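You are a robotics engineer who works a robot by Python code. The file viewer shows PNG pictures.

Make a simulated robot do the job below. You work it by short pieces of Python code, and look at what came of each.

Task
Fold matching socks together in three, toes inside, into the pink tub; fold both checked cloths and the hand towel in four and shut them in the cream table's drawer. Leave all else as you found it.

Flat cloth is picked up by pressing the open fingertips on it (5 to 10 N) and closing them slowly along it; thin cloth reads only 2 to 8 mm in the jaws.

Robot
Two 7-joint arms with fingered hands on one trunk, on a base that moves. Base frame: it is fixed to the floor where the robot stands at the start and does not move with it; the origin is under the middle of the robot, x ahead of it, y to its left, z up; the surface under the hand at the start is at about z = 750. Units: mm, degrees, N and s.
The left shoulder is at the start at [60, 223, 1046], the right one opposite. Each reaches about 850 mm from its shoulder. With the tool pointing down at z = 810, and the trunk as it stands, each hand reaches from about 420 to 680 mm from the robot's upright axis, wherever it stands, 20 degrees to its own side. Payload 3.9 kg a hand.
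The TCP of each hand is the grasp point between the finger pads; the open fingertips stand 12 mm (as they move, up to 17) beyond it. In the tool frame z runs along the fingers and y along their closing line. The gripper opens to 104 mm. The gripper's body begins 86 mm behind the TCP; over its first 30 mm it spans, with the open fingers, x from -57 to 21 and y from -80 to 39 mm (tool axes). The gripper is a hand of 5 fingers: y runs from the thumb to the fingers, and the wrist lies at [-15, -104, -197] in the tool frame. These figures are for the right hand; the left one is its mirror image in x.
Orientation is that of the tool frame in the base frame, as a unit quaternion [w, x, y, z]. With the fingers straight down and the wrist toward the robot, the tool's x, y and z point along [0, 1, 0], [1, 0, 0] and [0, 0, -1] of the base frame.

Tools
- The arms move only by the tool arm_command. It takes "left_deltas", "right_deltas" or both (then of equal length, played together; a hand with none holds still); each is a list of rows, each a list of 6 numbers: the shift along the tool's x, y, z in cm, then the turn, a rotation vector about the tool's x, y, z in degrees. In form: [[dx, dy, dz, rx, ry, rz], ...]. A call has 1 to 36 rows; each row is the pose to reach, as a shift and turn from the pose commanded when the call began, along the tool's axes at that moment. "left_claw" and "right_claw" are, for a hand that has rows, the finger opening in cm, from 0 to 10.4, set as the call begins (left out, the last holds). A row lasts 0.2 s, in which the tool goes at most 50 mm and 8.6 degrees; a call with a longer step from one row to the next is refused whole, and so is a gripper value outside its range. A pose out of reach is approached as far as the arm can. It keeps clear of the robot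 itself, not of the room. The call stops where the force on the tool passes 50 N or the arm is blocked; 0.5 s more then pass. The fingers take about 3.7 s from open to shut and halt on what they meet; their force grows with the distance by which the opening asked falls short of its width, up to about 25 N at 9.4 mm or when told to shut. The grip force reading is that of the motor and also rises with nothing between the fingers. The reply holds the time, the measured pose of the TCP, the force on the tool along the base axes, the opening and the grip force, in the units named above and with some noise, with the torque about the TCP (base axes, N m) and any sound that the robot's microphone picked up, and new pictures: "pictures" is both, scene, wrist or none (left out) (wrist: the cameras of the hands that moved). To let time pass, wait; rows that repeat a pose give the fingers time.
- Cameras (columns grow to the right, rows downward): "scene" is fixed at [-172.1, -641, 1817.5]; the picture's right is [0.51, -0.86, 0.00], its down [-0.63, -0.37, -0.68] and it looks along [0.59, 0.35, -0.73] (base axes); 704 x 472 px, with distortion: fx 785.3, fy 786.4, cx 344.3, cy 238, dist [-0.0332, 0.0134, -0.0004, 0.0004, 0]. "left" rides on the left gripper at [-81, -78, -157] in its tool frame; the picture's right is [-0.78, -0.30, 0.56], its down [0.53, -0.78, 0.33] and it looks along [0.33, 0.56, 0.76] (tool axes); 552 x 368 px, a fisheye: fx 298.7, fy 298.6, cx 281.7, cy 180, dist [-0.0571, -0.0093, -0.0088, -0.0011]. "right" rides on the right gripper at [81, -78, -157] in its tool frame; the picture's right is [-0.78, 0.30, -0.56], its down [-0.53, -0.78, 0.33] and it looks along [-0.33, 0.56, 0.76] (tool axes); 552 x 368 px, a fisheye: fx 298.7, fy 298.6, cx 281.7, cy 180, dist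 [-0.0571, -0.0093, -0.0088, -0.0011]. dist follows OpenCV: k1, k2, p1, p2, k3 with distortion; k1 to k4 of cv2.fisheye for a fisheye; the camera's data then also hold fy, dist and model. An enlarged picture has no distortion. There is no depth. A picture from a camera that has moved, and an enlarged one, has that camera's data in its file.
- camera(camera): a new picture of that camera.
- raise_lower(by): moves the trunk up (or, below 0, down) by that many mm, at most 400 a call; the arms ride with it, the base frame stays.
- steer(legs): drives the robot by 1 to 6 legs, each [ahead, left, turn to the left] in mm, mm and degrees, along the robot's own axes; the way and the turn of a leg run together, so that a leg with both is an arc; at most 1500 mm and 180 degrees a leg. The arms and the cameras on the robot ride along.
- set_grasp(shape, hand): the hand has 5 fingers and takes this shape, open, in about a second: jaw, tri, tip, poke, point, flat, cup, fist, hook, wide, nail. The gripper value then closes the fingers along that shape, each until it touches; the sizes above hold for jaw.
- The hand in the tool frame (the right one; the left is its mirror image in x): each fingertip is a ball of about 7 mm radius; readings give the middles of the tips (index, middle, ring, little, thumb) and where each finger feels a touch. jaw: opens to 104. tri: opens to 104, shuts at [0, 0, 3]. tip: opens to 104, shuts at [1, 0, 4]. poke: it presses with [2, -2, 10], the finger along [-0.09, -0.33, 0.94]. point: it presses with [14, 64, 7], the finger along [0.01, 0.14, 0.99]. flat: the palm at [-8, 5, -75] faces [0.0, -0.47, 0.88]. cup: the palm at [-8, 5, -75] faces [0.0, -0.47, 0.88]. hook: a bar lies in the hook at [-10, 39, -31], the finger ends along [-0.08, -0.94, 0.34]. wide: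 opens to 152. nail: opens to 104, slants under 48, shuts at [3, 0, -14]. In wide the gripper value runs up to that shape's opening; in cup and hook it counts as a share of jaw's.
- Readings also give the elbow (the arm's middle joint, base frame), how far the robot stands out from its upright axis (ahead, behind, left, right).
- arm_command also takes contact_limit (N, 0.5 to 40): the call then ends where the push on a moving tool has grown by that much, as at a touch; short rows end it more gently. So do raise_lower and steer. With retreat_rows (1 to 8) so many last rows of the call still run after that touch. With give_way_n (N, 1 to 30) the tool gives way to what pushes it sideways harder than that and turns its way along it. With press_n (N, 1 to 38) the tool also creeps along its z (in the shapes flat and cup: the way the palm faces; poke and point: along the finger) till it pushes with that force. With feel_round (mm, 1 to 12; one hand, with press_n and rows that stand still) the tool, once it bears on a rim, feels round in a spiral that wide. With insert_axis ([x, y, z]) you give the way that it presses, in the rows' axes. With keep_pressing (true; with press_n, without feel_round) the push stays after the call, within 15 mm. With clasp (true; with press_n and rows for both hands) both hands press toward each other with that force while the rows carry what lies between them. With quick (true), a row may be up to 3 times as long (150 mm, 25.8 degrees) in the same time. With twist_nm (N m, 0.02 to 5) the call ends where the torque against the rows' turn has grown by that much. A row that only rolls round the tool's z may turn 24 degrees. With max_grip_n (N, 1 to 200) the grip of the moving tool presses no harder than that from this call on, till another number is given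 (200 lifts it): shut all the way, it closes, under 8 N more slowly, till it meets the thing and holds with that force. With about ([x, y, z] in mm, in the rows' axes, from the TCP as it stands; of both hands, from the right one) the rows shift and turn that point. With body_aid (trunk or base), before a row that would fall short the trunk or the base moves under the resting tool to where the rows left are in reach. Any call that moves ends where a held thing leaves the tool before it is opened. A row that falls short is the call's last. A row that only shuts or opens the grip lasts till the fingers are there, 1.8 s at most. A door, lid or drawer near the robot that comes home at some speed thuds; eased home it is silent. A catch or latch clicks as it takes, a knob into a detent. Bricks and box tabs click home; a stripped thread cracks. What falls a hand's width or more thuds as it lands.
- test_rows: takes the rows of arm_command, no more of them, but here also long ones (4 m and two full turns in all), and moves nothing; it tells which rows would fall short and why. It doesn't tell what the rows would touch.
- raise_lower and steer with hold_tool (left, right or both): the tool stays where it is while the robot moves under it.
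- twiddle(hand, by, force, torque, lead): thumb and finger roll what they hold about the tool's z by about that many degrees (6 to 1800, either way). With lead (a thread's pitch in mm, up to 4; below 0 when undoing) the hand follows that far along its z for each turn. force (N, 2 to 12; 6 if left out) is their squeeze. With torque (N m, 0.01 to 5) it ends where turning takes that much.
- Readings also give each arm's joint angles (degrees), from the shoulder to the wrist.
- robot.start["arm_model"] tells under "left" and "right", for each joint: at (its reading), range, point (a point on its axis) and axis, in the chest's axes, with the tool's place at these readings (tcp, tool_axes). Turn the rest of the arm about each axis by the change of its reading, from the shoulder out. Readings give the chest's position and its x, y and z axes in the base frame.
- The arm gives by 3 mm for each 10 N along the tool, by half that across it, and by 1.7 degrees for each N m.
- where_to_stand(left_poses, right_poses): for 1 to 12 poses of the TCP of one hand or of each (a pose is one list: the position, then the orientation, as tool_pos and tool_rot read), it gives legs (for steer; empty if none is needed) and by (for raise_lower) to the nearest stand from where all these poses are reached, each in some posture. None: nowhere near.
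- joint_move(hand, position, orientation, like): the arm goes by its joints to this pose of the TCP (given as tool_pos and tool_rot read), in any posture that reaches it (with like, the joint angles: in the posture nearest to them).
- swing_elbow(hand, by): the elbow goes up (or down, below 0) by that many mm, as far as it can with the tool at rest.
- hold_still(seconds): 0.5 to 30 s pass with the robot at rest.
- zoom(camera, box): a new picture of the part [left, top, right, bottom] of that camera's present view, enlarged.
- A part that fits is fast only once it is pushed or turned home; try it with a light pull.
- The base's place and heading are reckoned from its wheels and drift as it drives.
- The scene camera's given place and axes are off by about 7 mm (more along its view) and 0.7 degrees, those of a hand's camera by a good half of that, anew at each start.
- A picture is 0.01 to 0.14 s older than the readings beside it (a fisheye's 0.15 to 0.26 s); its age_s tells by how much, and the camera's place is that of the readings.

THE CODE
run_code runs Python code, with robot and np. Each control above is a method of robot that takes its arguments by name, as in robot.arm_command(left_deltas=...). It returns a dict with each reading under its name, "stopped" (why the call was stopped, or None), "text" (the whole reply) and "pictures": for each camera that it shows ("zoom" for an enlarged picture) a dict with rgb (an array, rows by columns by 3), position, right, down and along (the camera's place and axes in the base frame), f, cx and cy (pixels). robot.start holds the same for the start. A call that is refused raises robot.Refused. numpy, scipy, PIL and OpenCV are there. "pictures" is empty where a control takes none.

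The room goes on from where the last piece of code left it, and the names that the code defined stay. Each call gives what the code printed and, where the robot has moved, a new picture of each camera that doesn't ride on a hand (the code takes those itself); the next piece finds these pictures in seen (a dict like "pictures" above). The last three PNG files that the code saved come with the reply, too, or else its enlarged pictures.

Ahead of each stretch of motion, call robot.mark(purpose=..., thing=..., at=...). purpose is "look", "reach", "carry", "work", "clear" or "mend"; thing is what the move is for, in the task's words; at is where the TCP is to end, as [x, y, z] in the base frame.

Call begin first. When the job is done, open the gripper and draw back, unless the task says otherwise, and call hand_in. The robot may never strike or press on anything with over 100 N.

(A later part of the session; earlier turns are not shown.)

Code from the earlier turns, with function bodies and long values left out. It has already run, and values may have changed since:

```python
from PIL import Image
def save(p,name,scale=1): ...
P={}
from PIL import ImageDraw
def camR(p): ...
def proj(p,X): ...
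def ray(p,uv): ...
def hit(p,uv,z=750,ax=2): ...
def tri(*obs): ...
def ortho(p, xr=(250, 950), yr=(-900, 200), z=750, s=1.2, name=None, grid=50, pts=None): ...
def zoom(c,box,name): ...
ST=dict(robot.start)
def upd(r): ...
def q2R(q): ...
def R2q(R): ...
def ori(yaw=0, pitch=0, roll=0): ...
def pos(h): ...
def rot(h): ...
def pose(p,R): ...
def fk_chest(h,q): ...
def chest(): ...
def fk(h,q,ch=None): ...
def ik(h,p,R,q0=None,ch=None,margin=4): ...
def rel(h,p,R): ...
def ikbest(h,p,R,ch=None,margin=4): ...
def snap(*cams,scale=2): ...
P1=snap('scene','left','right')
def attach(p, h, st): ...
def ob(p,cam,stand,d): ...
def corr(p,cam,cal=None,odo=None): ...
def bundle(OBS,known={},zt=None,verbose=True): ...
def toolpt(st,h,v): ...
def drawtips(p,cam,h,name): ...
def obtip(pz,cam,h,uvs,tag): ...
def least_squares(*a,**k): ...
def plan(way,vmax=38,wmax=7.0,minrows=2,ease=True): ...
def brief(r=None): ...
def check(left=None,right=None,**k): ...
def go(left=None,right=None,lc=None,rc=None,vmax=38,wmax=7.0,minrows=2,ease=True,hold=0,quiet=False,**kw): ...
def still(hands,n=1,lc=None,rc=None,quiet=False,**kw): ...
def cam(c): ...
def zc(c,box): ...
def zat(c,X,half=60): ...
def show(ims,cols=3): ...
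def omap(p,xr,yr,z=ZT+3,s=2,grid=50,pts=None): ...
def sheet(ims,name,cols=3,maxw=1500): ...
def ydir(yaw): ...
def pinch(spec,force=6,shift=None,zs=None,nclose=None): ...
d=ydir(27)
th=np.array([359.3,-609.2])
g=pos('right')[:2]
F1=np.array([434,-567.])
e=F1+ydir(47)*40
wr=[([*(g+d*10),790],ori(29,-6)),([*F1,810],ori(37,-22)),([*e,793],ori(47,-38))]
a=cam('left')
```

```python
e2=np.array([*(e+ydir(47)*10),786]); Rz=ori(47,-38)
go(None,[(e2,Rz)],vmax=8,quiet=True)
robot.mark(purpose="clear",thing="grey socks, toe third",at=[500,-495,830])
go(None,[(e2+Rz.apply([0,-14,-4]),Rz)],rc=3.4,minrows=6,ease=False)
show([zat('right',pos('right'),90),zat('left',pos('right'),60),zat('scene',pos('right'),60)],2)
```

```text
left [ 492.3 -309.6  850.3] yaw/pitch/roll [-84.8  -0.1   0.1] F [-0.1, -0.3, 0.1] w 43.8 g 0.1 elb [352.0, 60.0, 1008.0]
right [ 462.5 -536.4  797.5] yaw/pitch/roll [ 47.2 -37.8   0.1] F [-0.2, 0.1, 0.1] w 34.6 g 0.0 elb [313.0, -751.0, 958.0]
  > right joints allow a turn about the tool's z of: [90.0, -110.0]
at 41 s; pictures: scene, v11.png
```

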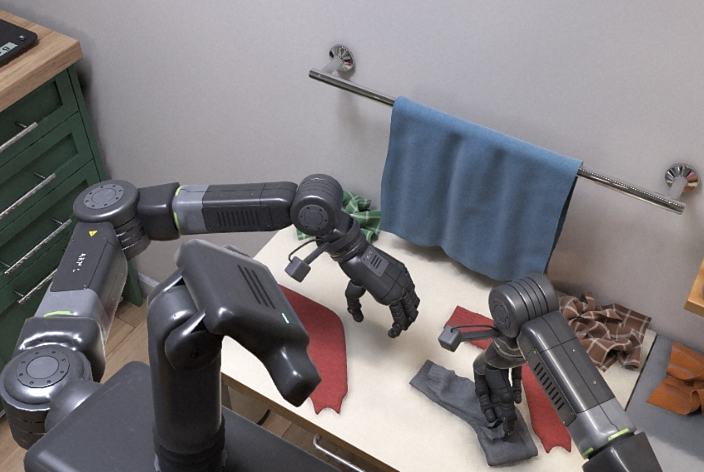

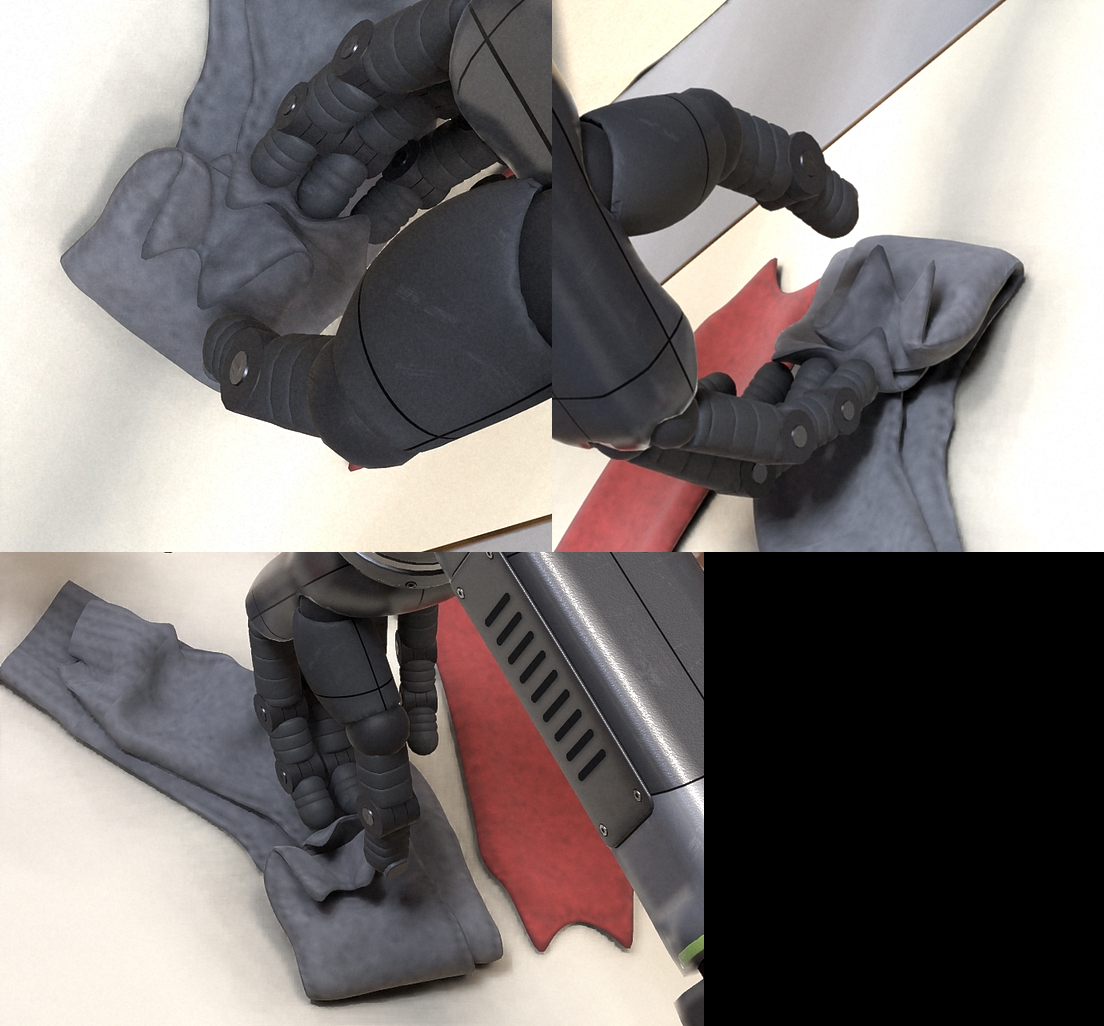

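```python
a=zat('right',pos('right'),90); b=zat('left',pos('right'),60); s=zat('scene',pos('right'),60)
print('horn1',tri((a,(143,255)),(b,(380,260)),(s,(318,347))))
print('horn2',tri((a,(205,308)),(b,(328,247))))
print('fold inner',tri((a,(61,262)),(b,(471,268)),(s,(308,444))))
print('top sock horn',tri((a,(230,154)),(s,(303,293))))
print([toolpt(ST,'right',t).round() for t in ST['right_fingertips']])
show([omap(a,(390,540),(-630,-480),z=770,s=4,grid=10),omap(s,(390,540),(-630,-480),z=770,s=4,grid=10)])
```

```text
horn1 (array([ 431.6, -536.8,  784.6]), [0.4, 0.6, 0.9])
horn2 (array([ 444.3, -554.2,  787. ]), [0.5, 0.5])
fold inner (array([ 410. , -546.7,  753.6]), [1.2, 1.2, 1.0])
top sock horn (array([ 460.7, -520.7,  767. ]), [0.6, 0.6])
[array([ 470., -520.,  781.]), array([ 482., -532.,  779.]), array([ 495., -541.,  782.]), array([ 512., -545.,  791.]), array([ 447., -553.,  810.])]
at 41 s; pictures: v12.png
```

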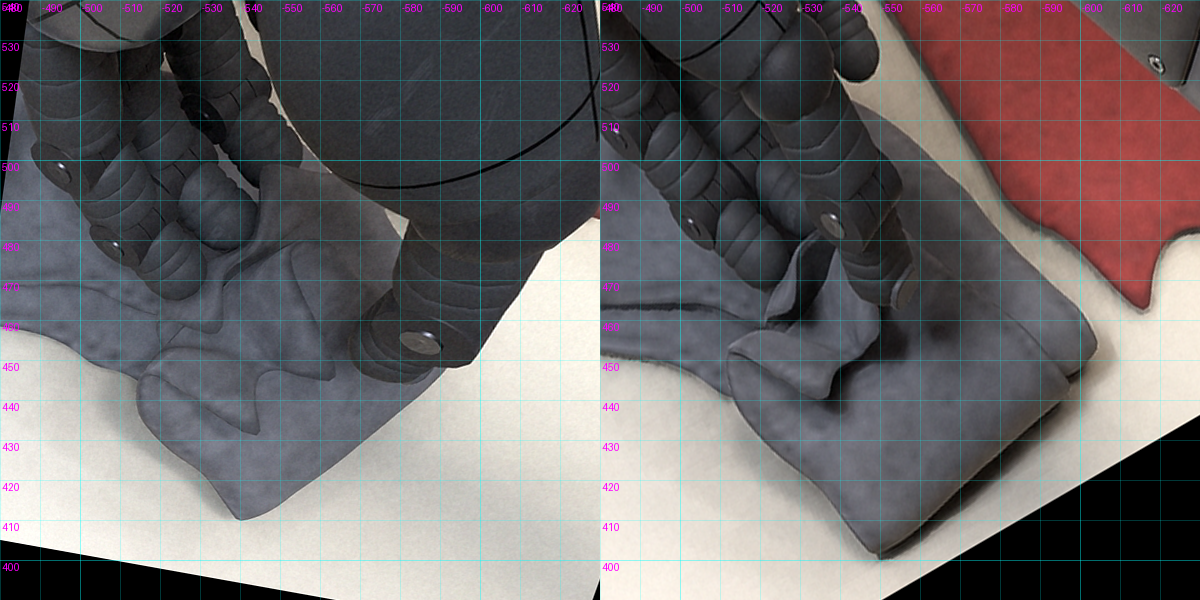

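```python
def bytip(h,i,p,R): return (np.array(p,float)-R.apply(ST[h+'_fingertips'][i]),R)
wr=[bytip('right',4,[434,-560,803],ori(47,-10)),bytip('right',4,[425,-559,781],ori(47,10))]
robot.mark(purpose="work",thing="grey socks, toe third",at=[494,-486,778])
go(None,wr,vmax=20,quiet=True)
wr=[bytip('right',4,[445,-538,777],ori(47,10)),bytip('right',4,[478,-503,773],ori(47,10)),bytip('right',4,[487,-497,815],ori(47,5))]
go(None,wr,vmax=14)
a=zat('right',[470,-530,765],100); b=zat('left',[470,-530,765],60); s=zat('scene',[470,-500,765],60)
show([a,b,s,omap(a,(390,560),(-630,-440),z=765,s=3,grid=10)],2)
```

```text
left [ 492.4 -309.7  850.2] yaw/pitch/roll [-84.8  -0.1   0.1] F [-0.1, 0.1, 0.0] w 43.8 g 0.1 elb [352.0, 59.0, 1008.0]
right [ 504.5 -479.1  820.4] yaw/pitch/roll [46.7  5.   0.1] F [-0.2, 0.0, 0.0] w 34.6 g 0.0 elb [244.0, -805.0, 936.0]
  > right joints allow a turn about the tool's z of: [150.0, -180.0]
at 46 s; pictures: scene, v13.png
```

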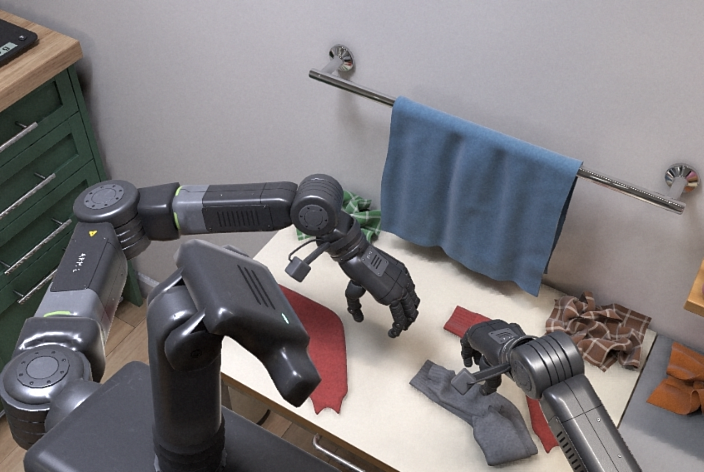

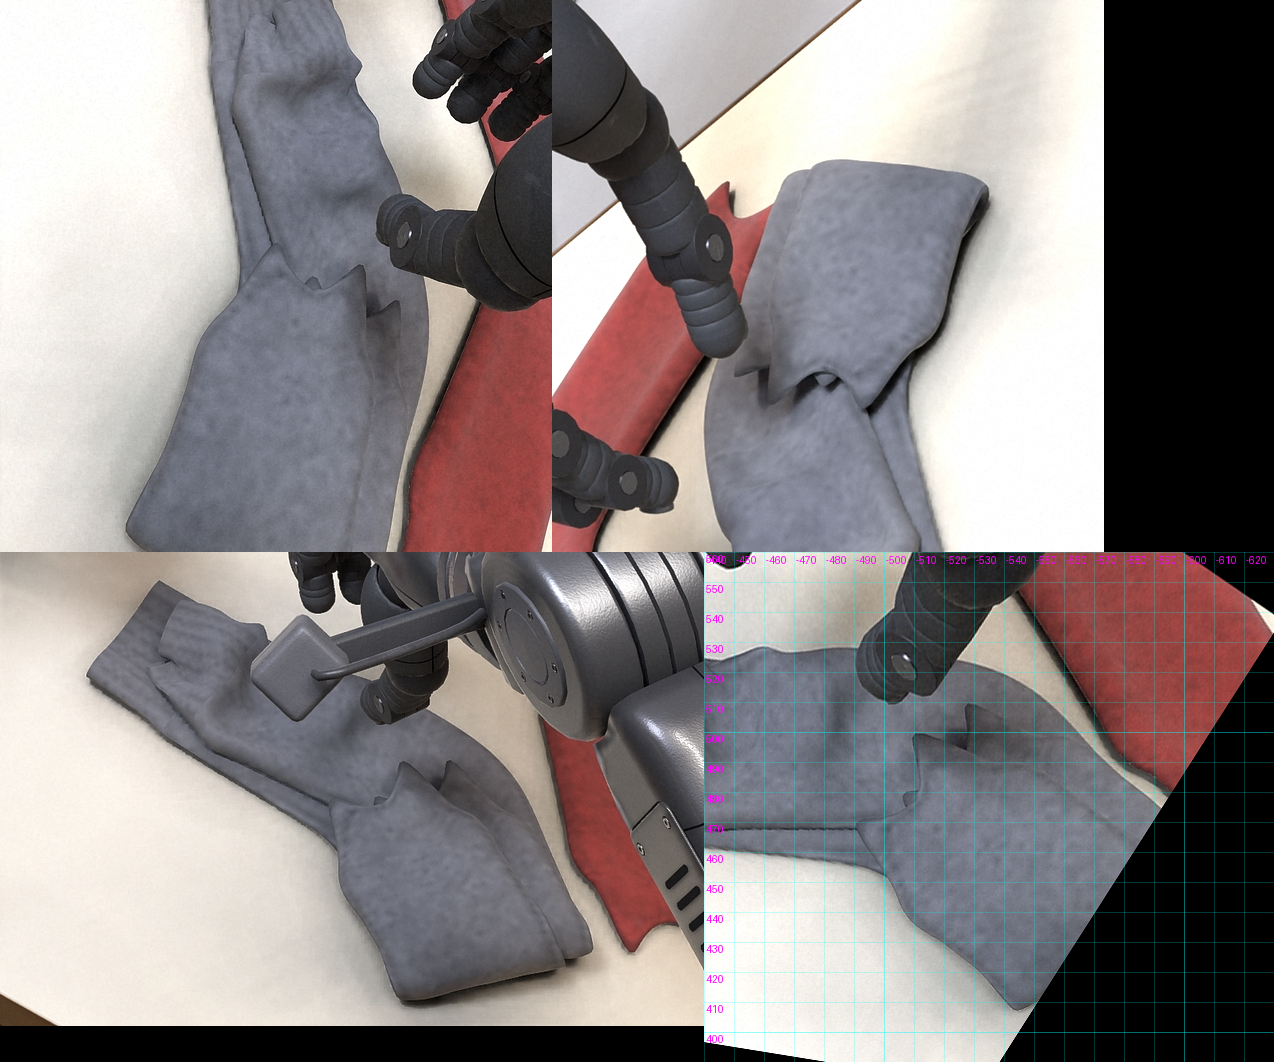

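```python
g=np.array([501,-415.]); F2=np.array([495,-478.]); e=F2+ydir(-126)*56
print(robot.test_rows(left_deltas=[rel('left',[*g,772],ori(-92)),rel('left',[500,-445,795],ori(-96,-6)),rel('left',[*F2,820],ori(-108,-22)),rel('left',[*e,797],ori(-124,-38)),rel('left',[*e,797],ori(-124,10)),rel('left',[420,-585,797],ori(-124,10))])['text'])
wl=[([497,-370,830],ori(-88)),([*g,777],ori(-92))]; wr=[([490,-640,840],ori(47)),([480,-760,835],ori(47))]
if check(wl,wr,vmax=32):
    robot.mark(purpose="reach",thing="cuffs of the grey socks",at=[*g,765])
    go(wl,wr,lc=4.0,vmax=32)
    a=zat('left',pos('left'),85)
    show([a,cam('right'),omap(a,(440,560),(-500,-360),z=756,s=3.5,grid=10,pts=[toolpt(ST,'left',t) for t in ST['left_fingertips']])],3)
```

```text
left hand would fall short: row 4, 5, 6 (row 4: the arm would meet the other arm; short by 39.0 mm and 15.0 degrees; the last pose is in reach with the trunk moved by -150.0 mm; with body_aid the robot looks for a place from which the rows are in reach)
left fingertips at the last pose, as now bent (base frame): [[399.0, -607.0, 799.0], [413.0, -616.0, 799.0], [427.0, -626.0, 803.0], [439.0, -634.0, 815.0], [436.0, -562.0, 789.0]]
11 rows: every row is in reach
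left [ 500.5 -415.8  777.5] yaw/pitch/roll [-91.9   0.2  -0.1] F [0.0, 0.0, 0.0] w 40.6 g 0.1 elb [383.0, -38.0, 969.0]
right [ 480.5 -760.2  835. ] yaw/pitch/roll [47.3  0.1  0.1] F [-0.3, 0.3, -0.1] w 34.6 g 0.0 elb [118.0, -874.0, 1016.0]
  > left joints allow a turn about the tool's z of: [90.0, -190.0]
  > right joints allow a turn about the tool's z of: [190.0, -140.0]
at 49 s; pictures: scene, v14.png
```

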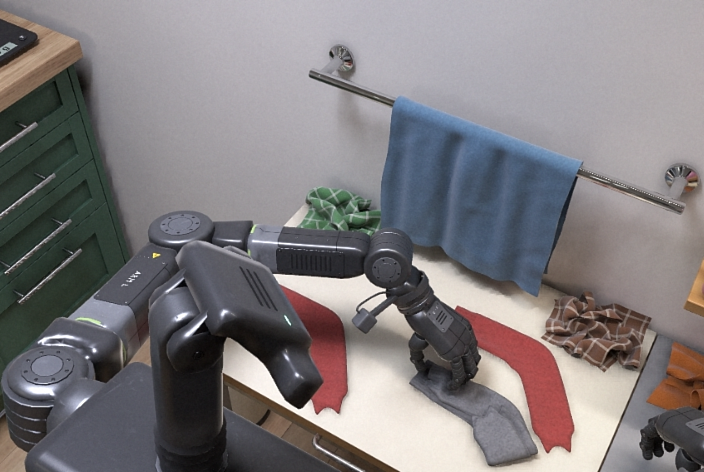

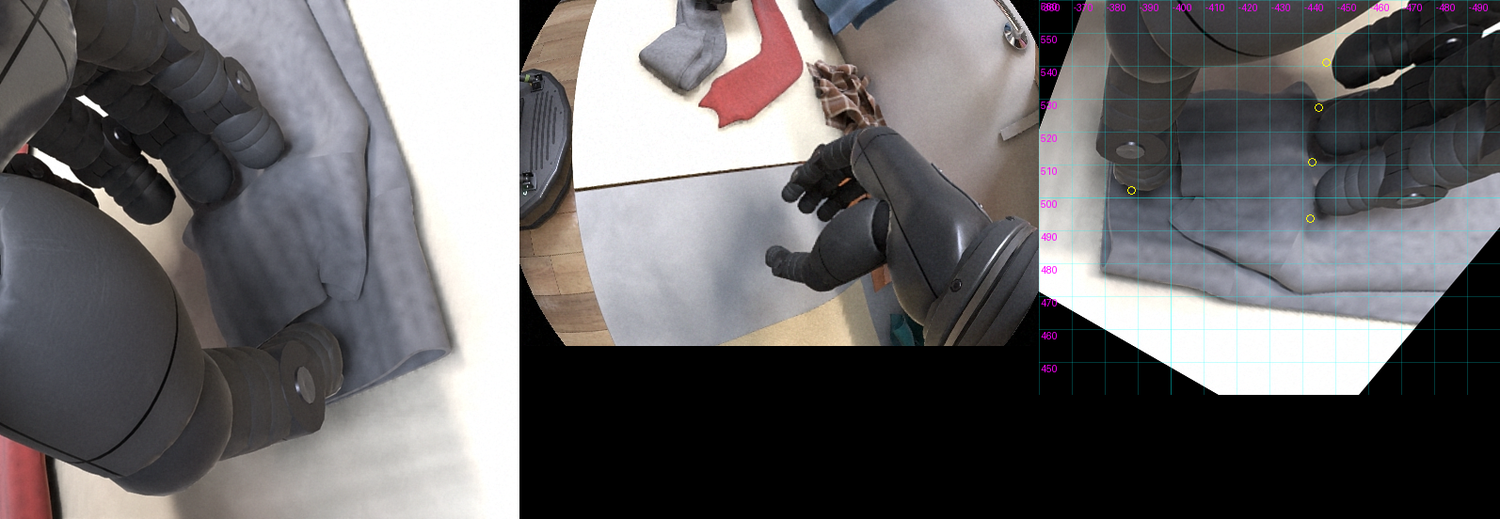

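```python
pinch({'left':16},force=7)
a=zat('left',pos('left'),85)
g=pos('left')[:2]
wl=[([*(g+ydir(-92)*10),793],ori(-96,-4)),([*F2,820],ori(-108,-10)),([*e,798],ori(-124,-15))]
check(wl,vmax=14)
show([a,zat('scene',pos('left'),50)])
```

```text
pressed [('left', np.float64(764.2), [-0.5, 0.5, 6.2])]
left [ 500.4 -433.   765.1] yaw/pitch/roll [-91.9   0.5   0. ] F [-0.3, -1.7, 7.0] w 0.0 g 17.4 elb [383.0, -53.0, 961.0]
right [ 480.4 -760.1  835. ] yaw/pitch/roll [47.3  0.2  0.1] F [-0.3, 0.1, -0.1] w 34.6 g 0.1 elb [118.0, -873.9, 1015.0]
  > left_mean force: [-0.11, -1.39, 8.16]
  > right_mean force: [-0.3, 0.18, -0.07]
  > left joints allow a turn about the tool's z of: [80.0, -170.0]
[[[-6.5, 5.3, 3.4], [11.5, 3.5, 4.8], [27.7, 0.2, -0.6], [42.8, 1.0, -11.9], [0.3, -14.3, 3.5]]]
12 rows: every row is in reach
at 54 s; pictures: scene, v15.png
```

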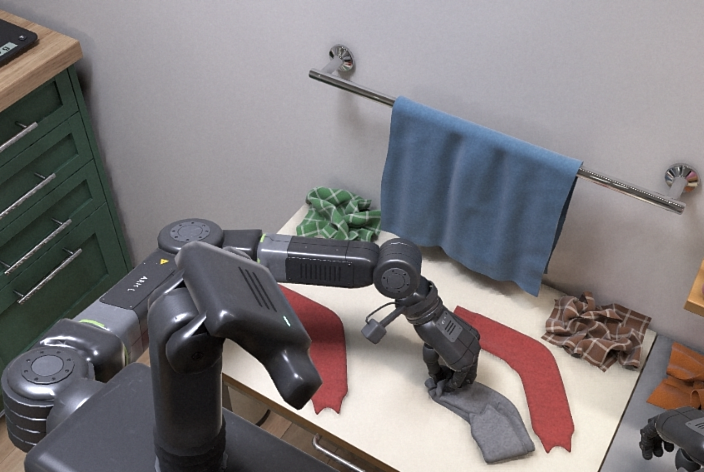

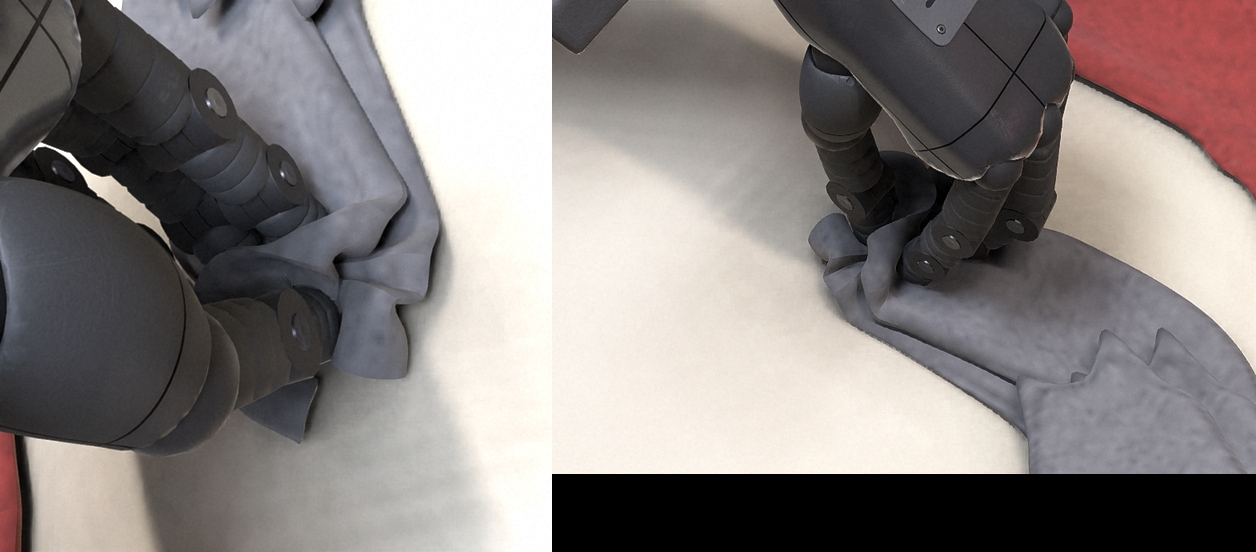

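```python
print(ST['time_s'], pos('left'))
robot.mark(purpose="work",thing="grey socks, cuff third",at=[*e,798])
go(wl,None,vmax=14,wmax=5)
a=zat('left',pos('left'),90); b=zat('right',[470,-520,775],60); s=zat('scene',[470,-520,775],55)
show([a,b,s,omap(a,(380,560),(-630,-440),z=765,s=3,grid=10)],2)
```

```text
53.4 [ 500.4 -433.   765.1]
left [ 461.9 -522.1  793.3] yaw/pitch/roll [-1.241e+02 -1.530e+01  1.000e-01] F [0.3, 0.6, 0.1] w 0.0 g 24.6 elb [380.0, -208.0, 1016.0]
right [ 480.7 -759.4  835.2] yaw/pitch/roll [47.3  0.1  0. ] F [-0.2, 0.3, 0.0] w 34.6 g 0.0 elb [118.0, -874.0, 1016.1]
  > left joints allow a turn about the tool's z of: [10.0, -120.0]
at 57 s; pictures: scene, v16.png
```

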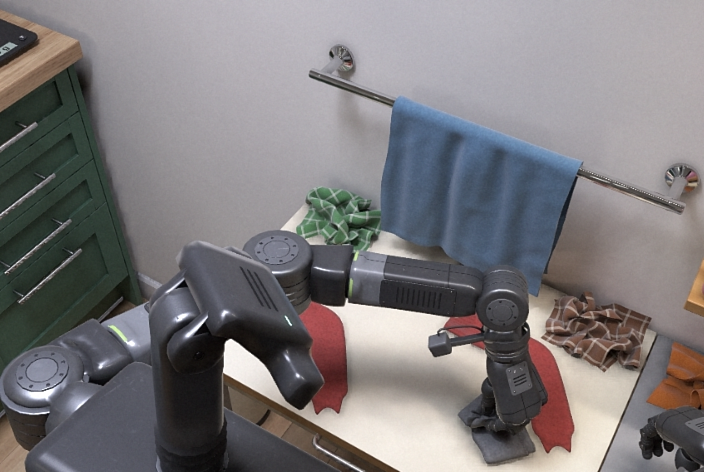

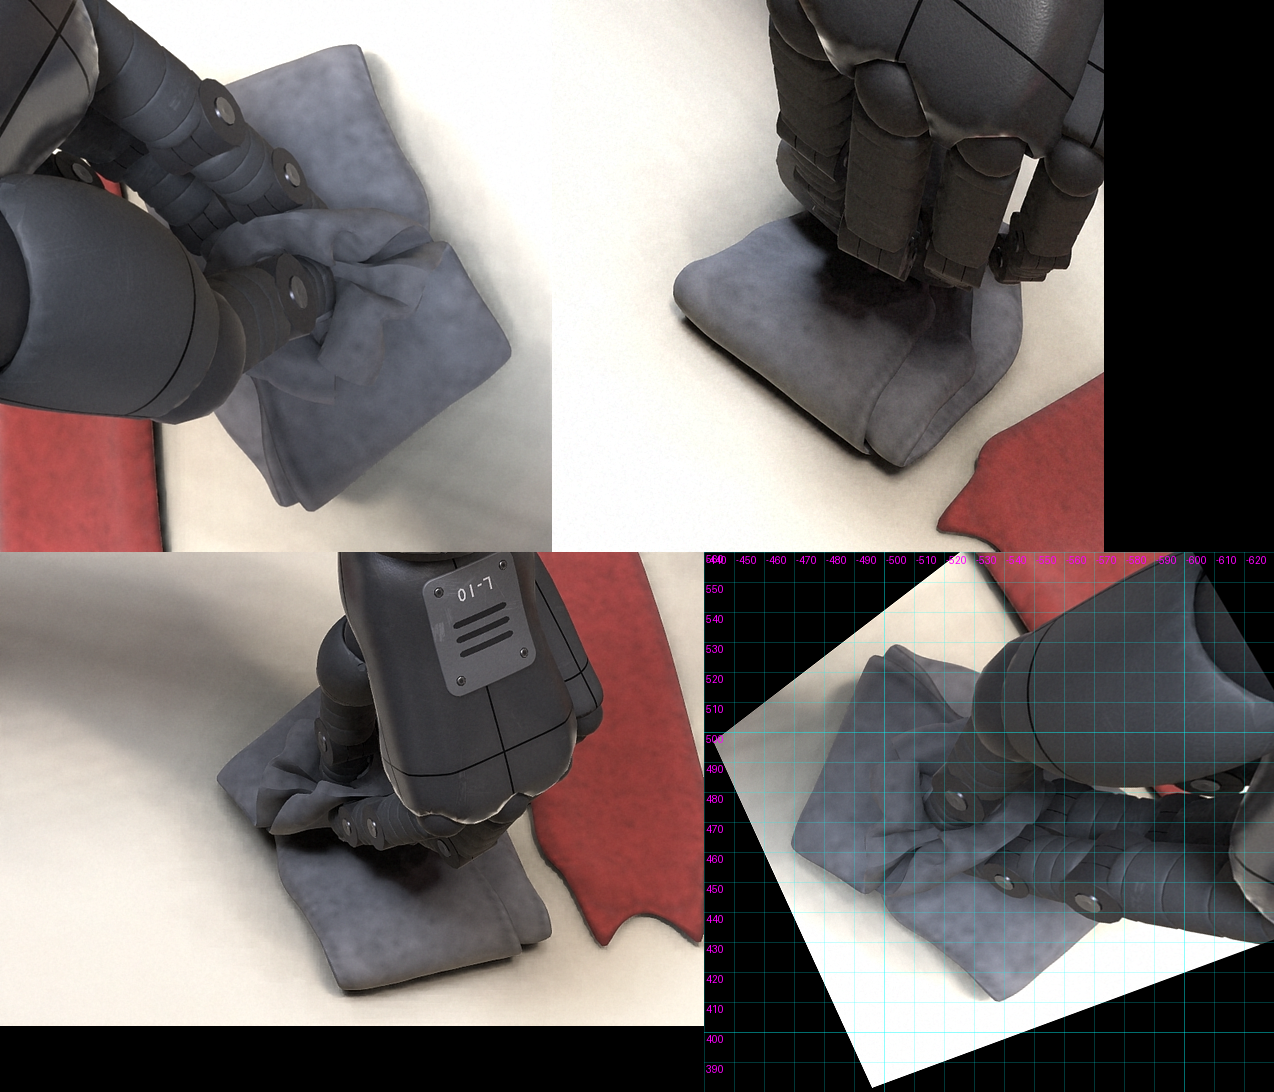

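```python
Rz=ori(-124,-5); p0=pos('left')
tgt=np.array([*(p0[:2]-ydir(-124)*10),808])
go([(tgt,Rz)],None,lc=3.4,minrows=6,ease=False)
print([toolpt(ST,'left',t).round() for t in ST['left_fingertips']])
a=zat('left',[470,-515,780],85); b=zat('right',[470,-520,775],50); s=zat('scene',[470,-520,775],45)
show([a,b,s,omap(a,(380,560),(-630,-440),z=778,s=3,grid=10)],2)
```

```text
left [ 467.6 -513.6  808.1] yaw/pitch/roll [-1.241e+02 -5.100e+00 -1.000e-01] F [0.1, -0.1, 0.0] w 34.2 g 0.2 elb [388.0, -179.0, 1009.0]
right [ 480.6 -759.4  835.2] yaw/pitch/roll [47.3  0.1  0. ] F [-0.4, 0.1, 0.0] w 34.6 g 0.1 elb [118.0, -874.0, 1017.0]
  > left joints allow a turn about the tool's z of: [20.0, -140.0]
[array([ 449., -529.,  803.]), array([ 464., -539.,  801.]), array([ 478., -549.,  806.]), array([ 487., -560.,  817.]), array([ 483., -493.,  808.])]
at 59 s; pictures: scene, v17.png
```

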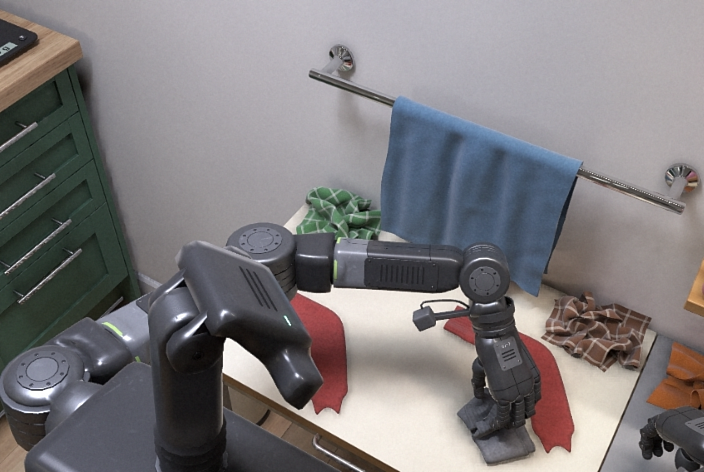

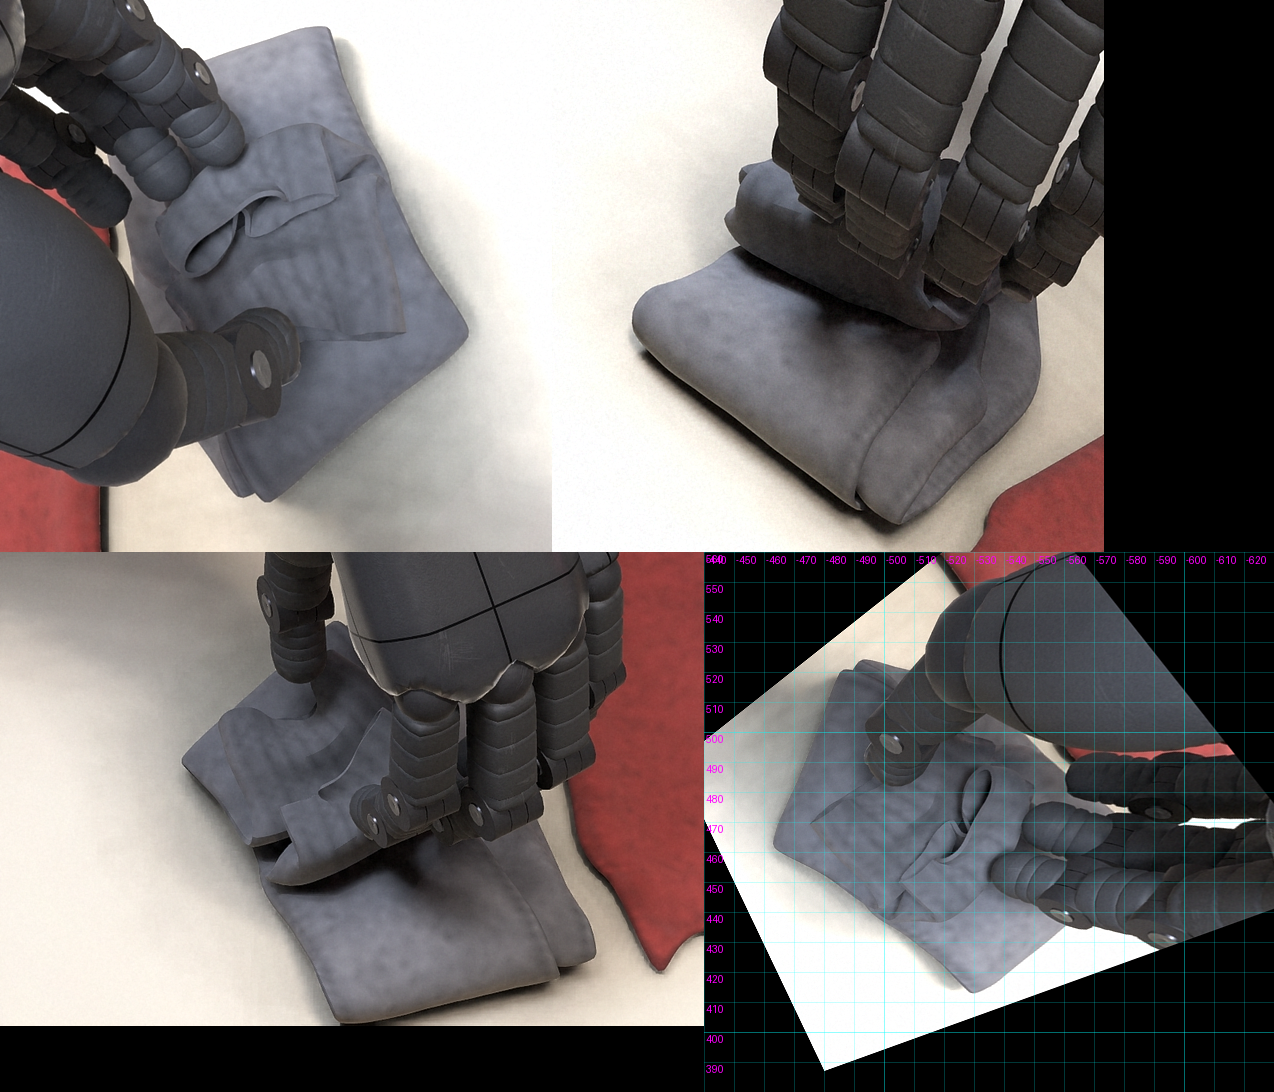

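```python
print('cuff corner',tri((a,(405,331)),(s,(224,158))))
print('fold corner',tri((a,(469,331)),(s,(182,208))))
print('fold outer',tri((a,(268,502)),(s,(333,70))))
print('crest inner',tri((a,(388,180)),(s,(250,292))))
print('upper cuff corner',tri((a,(337,197)),(s,(290,254))))
print('toe fold inner',tri((a,(326,28)),(s,(338,468)),(b,(85,320))))
show([zat('right',[475,-500,780],30),zat('scene',[475,-500,780],25)])
```

```text
cuff corner (array([ 470.4, -476.2,  779.8]), [1.9, 1.9])
fold corner (array([ 465.4, -469.2,  754.4]), [0.6, 0.6])
fold outer (array([ 526.9, -490.7,  763.3]), [0.1, 0.1])
crest inner (array([ 441.9, -499.8,  768.1]), [0.7, 0.7])
upper cuff corner (array([ 451.7, -505.7,  778.9]), [1.6, 1.6])
toe fold inner (array([ 411.1, -542. ,  757.5]), [0.4, 1.2, 1.1])
at 59 s; pictures: v18.png
```

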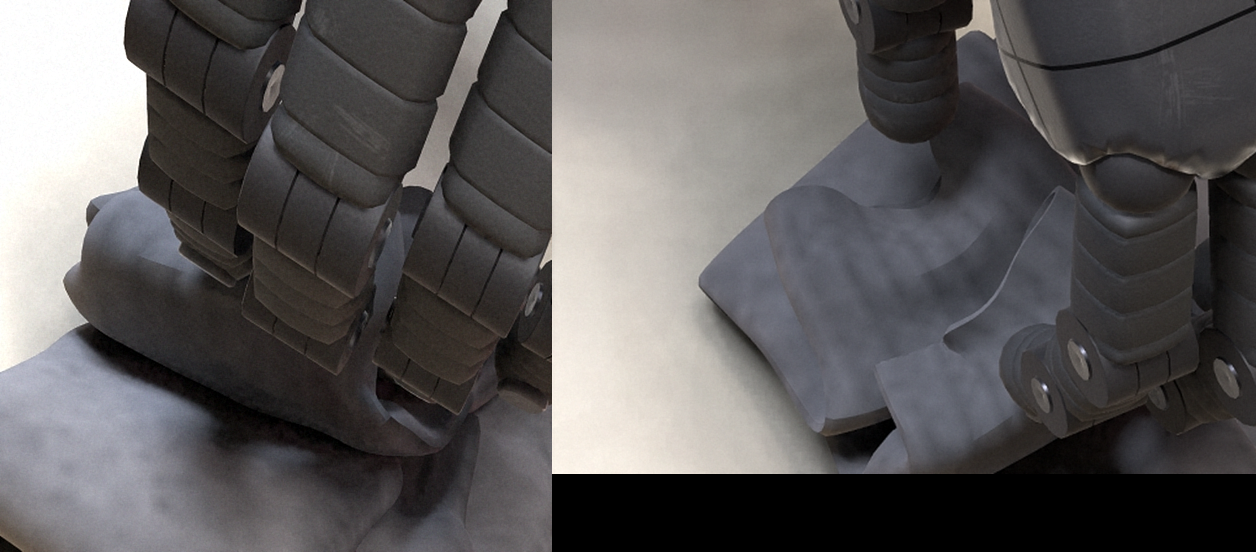

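```python
Rb=ori(-122,16)
w1=[bytip('left',4,[492,-486,795],ori(-123,8)),bytip('left',4,[491,-487,780],Rb)]
w2=[bytip('left',4,[474,-512,781],Rb),bytip('left',4,[456,-540,783],Rb),bytip('left',4,[433,-575,781],Rb),bytip('left',4,[430,-580,820],Rb)]
if check(w1+w2,vmax=14):
    robot.mark(purpose="work",thing="grey socks, cuff third",at=list(w2[2][0]))
    go(w1+w2,None,vmax=13,wmax=6)
    a=zat('left',[470,-515,775],85); b=zat('right',[470,-520,775],50); s=zat('scene',[470,-520,775],45)
    show([a,b,s,omap(a,(380,560),(-630,-440),z=770,s=3,grid=10)],2)
```

```text
16 rows: every row is in reach
left [ 417.1 -600.3  829.7] yaw/pitch/roll [-121.9   16.2   -0.2] F [-0.3, -0.8, 0.0] w 34.2 g 0.1 elb [379.0, -201.0, 987.0]
right [ 480.8 -759.4  835.1] yaw/pitch/roll [47.3  0.1  0.1] F [-0.2, 0.1, 0.2] w 34.6 g 0.0 elb [118.0, -874.0, 1016.0]
  > left joints allow a turn about the tool's z of: [20.0, -40.0]
at 63 s; pictures: scene, v19.png
```

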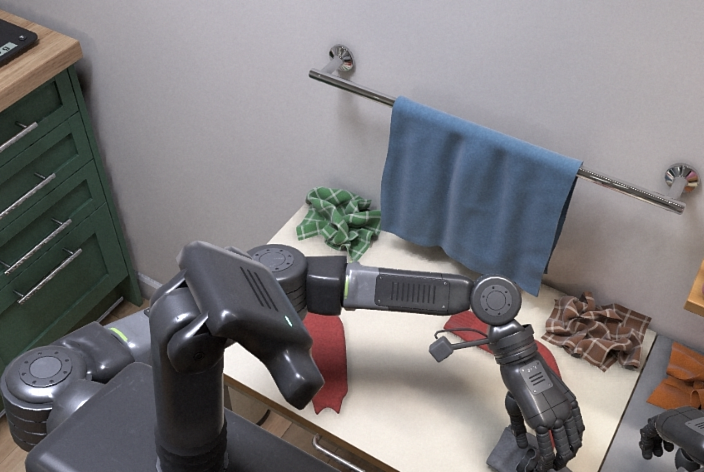

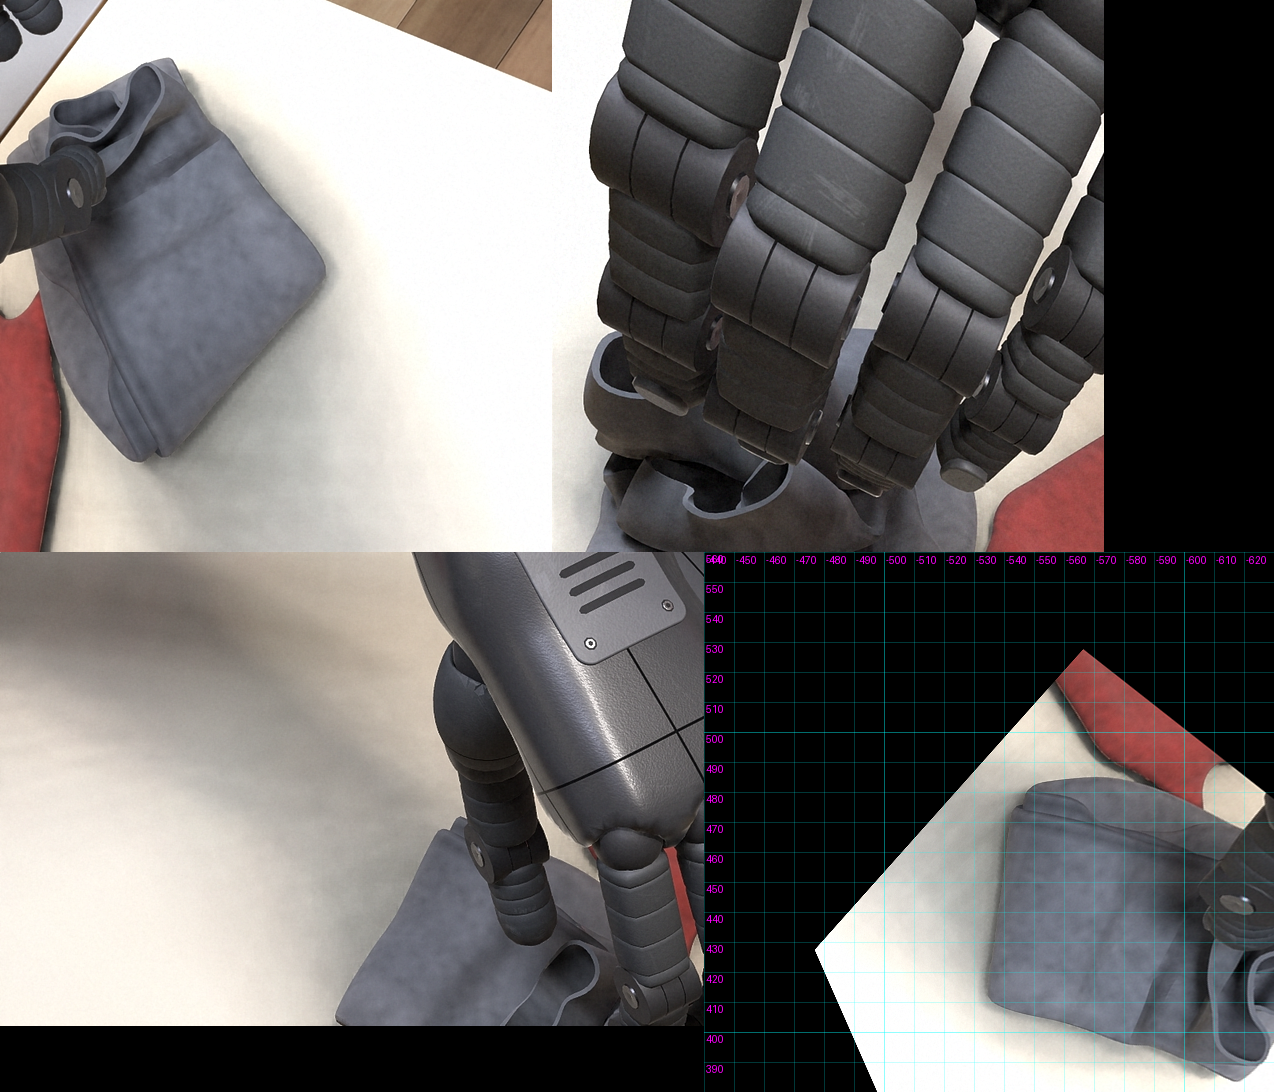

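```python
print([toolpt(ST,'left',t).round() for t in ST['left_fingertips']])
a=zat('left',[430,-600,775],80); b=zat('right',[425,-605,775],60); s=zat('scene',[440,-590,775],45)
show([a,b,omap(a,(350,510),(-680,-510),z=770,s=3.4,grid=10),omap(b,(350,510),(-680,-510),z=770,s=3.4,grid=10)],2)
```

```text
[array([ 399., -617.,  833.]), array([ 414., -627.,  832.]), array([ 429., -635.,  837.]), array([ 441., -642.,  848.]), array([ 430., -581.,  820.])]
at 63 s; pictures: v20.png
```

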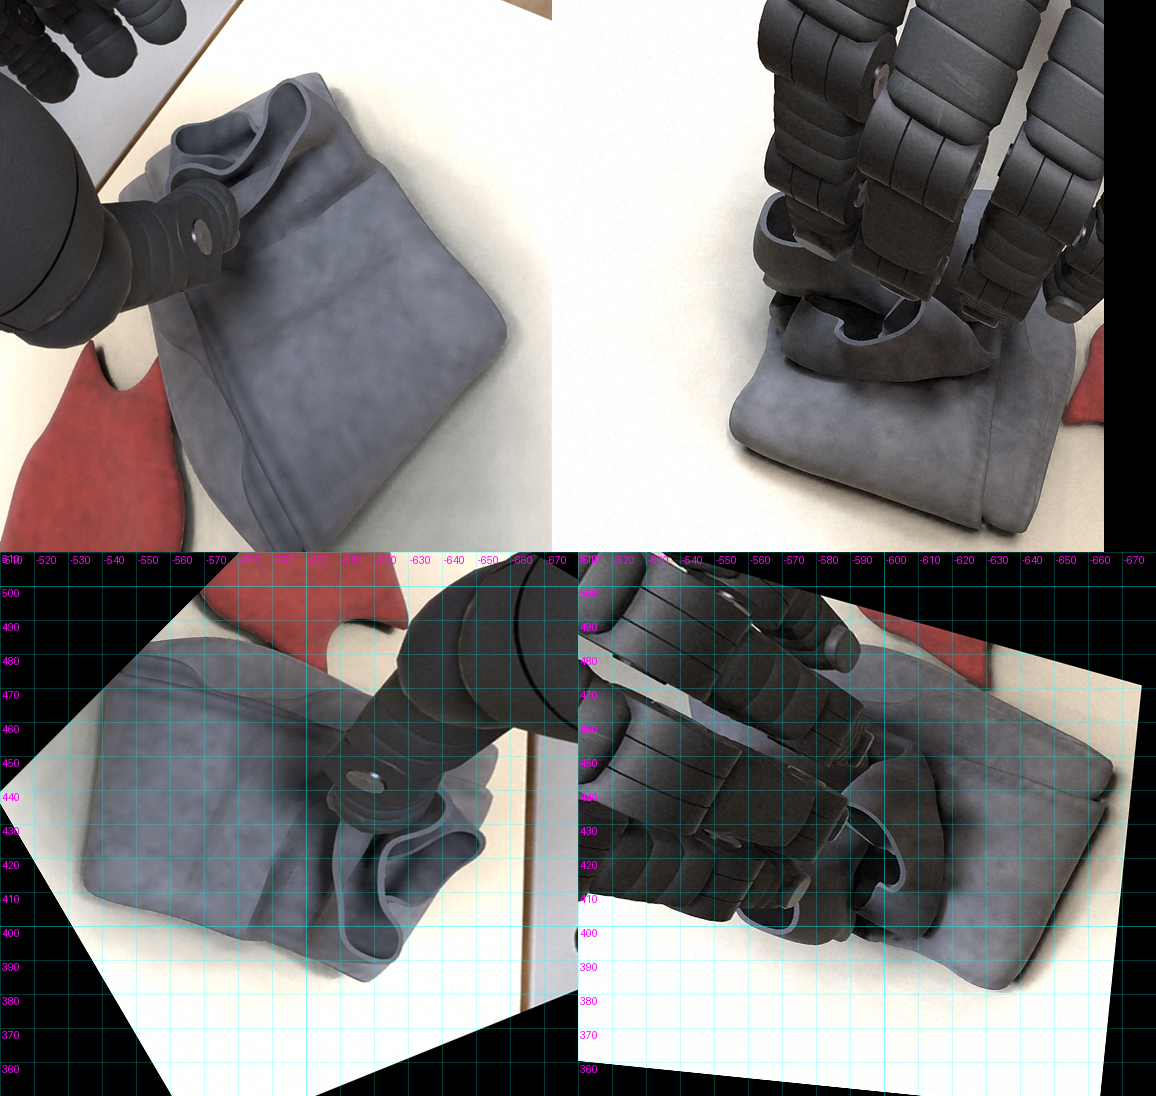

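```python
print('cuff1 inner corner',tri((a,(290,82)),(b,(212,205))))
print('cuff2 rim',tri((a,(177,140)),(b,(310,343))))
print('cuff2 rim',tri((a,(215,120)),(b,(280,322))))
print('toe fold inner',tri((a,(320,74)),(b,(180,430))))
print('toe fold outer',tri((a,(120,190)),(b,(474,530))))
print('cuff fold',hit(a,(507,335),756))
```

```text
cuff1 inner corner (array([ 393.8, -592.9,  805.5]), [0.3, 0.3])
cuff2 rim (array([ 417.3, -622.1,  794.8]), [6.8, 6.8])
cuff2 rim (array([ 409. , -616.2,  794. ]), [4.1, 4.1])
toe fold inner (array([ 382.4, -626.5,  758. ]), [0.5, 0.5])
toe fold outer (array([ 451.9, -663.8,  763.3]), [0.4, 0.4])
cuff fold [ 411.96848653 -540.14496208  756.        ]
at 63 s; pictures: none, as the robot has not moved
```

```python
Rb=ori(-114,12)
w=[bytip('left',4,[431,-572,802],Rb),bytip('left',4,[424,-596,798],Rb),bytip('left',4,[417,-618,793],Rb),bytip('left',4,[411,-638,787],Rb),bytip('left',4,[411,-638,825],Rb)]
if check(w,vmax=12):
    robot.mark(purpose="work",thing="grey socks, cuff ends",at=list(w[3][0]))
    go(w,None,vmax=11,wmax=6)
    robot.mark(purpose="clear",thing="grey socks",at=[500,-400,860])
    go([([450,-560,860],ori(-100,5)),([500,-400,860],ori(-88))],None,lc=4.0)
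    a=zat('left',[430,-600,775],50); b=zat('right',[425,-605,775],60); s=zat('scene',[440,-590,775],45)
    show([a,b,omap(a,(350,510),(-680,-510),z=765,s=3.4,grid=10),omap(b,(350,510),(-680,-510),z=765,s=3.4,grid=10)],2)
```

```text
13 rows: every row is in reach
left [ 401.  -659.4  832.4] yaw/pitch/roll [-113.9   12.    -0. ] F [-0.1, -0.2, 0.2] w 34.2 g 0.0 elb [363.0, -248.0, 1009.0]
right [ 481.1 -759.6  835. ] yaw/pitch/roll [47.3  0.1  0.1] F [-0.1, 0.2, 0.2] w 34.6 g 0.1 elb [118.0, -874.0, 1016.0]
  > left joints allow a turn about the tool's z of: [0.0, -30.0]
left [ 498.4 -400.   860.2] yaw/pitch/roll [-87.8  -0.   -0.1] F [-0.2, -0.1, 0.1] w 39.0 g 0.1 elb [385.0, -17.0, 1083.0]
right [ 480.9 -759.6  835. ] yaw/pitch/roll [47.3  0.2  0.1] F [-0.2, 0.1, -0.2] w 34.6 g 0.1 elb [118.0, -874.0, 1015.0]
  > left joints allow a turn about the tool's z of: [100.0, -190.0]
at 69 s; pictures: scene, v21.png
```

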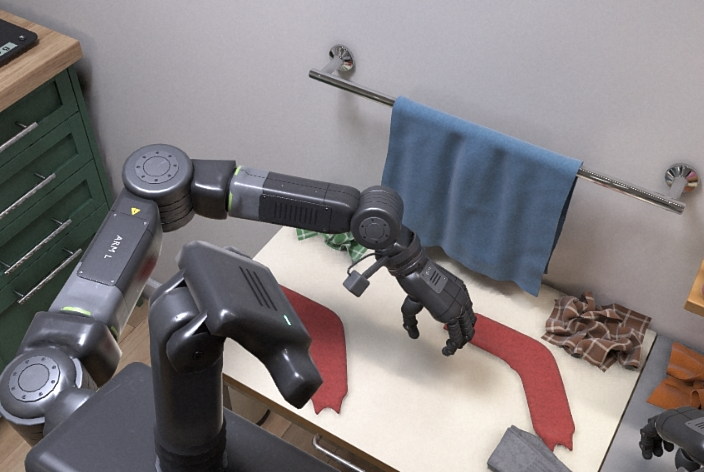

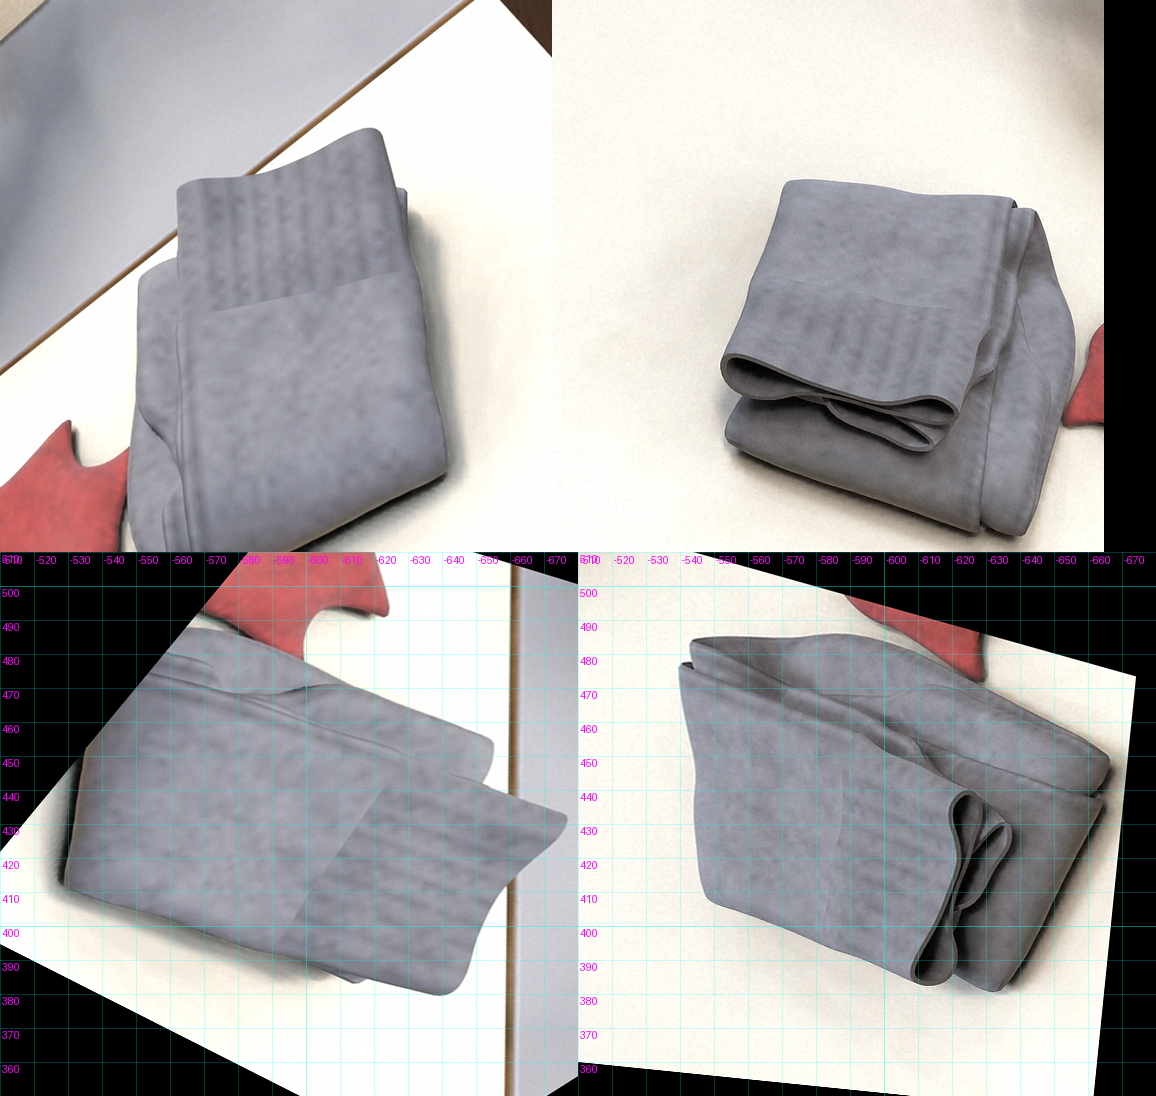

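```python
r0=corr(P['right'],'right'); r1=corr(P1['right'],'right')
def crop(p,box,k=5):
    im=Image.fromarray(np.asarray(p['rgb']).astype('uint8')).crop(box); im=im.resize((im.width*k,im.height*k),Image.BICUBIC)
    D=ImageDraw.Draw(im,'RGBA')
    for x in range((box[0]//10+1)*10,box[2],10): D.line([((x-box[0]+.5)*k,0),((x-box[0]+.5)*k,im.height)],fill=(0,255,255,50)); D.text(((x-box[0])*k,0),str(x),fill=(255,255,0))
    for y in range((box[1]//10+1)*10,box[3],10): D.line([(0,(y-box[1]+.5)*k),(im.width,(y-box[1]+.5)*k)],fill=(0,255,255,50)); D.text((0,(y-box[1])*k),str(y),fill=(255,255,0))
    return im
show([crop(r0,(420,85,535,245),4),crop(r1,(255,0,480,185),4)])
```

```text
at 69 s; pictures: v22.png
```

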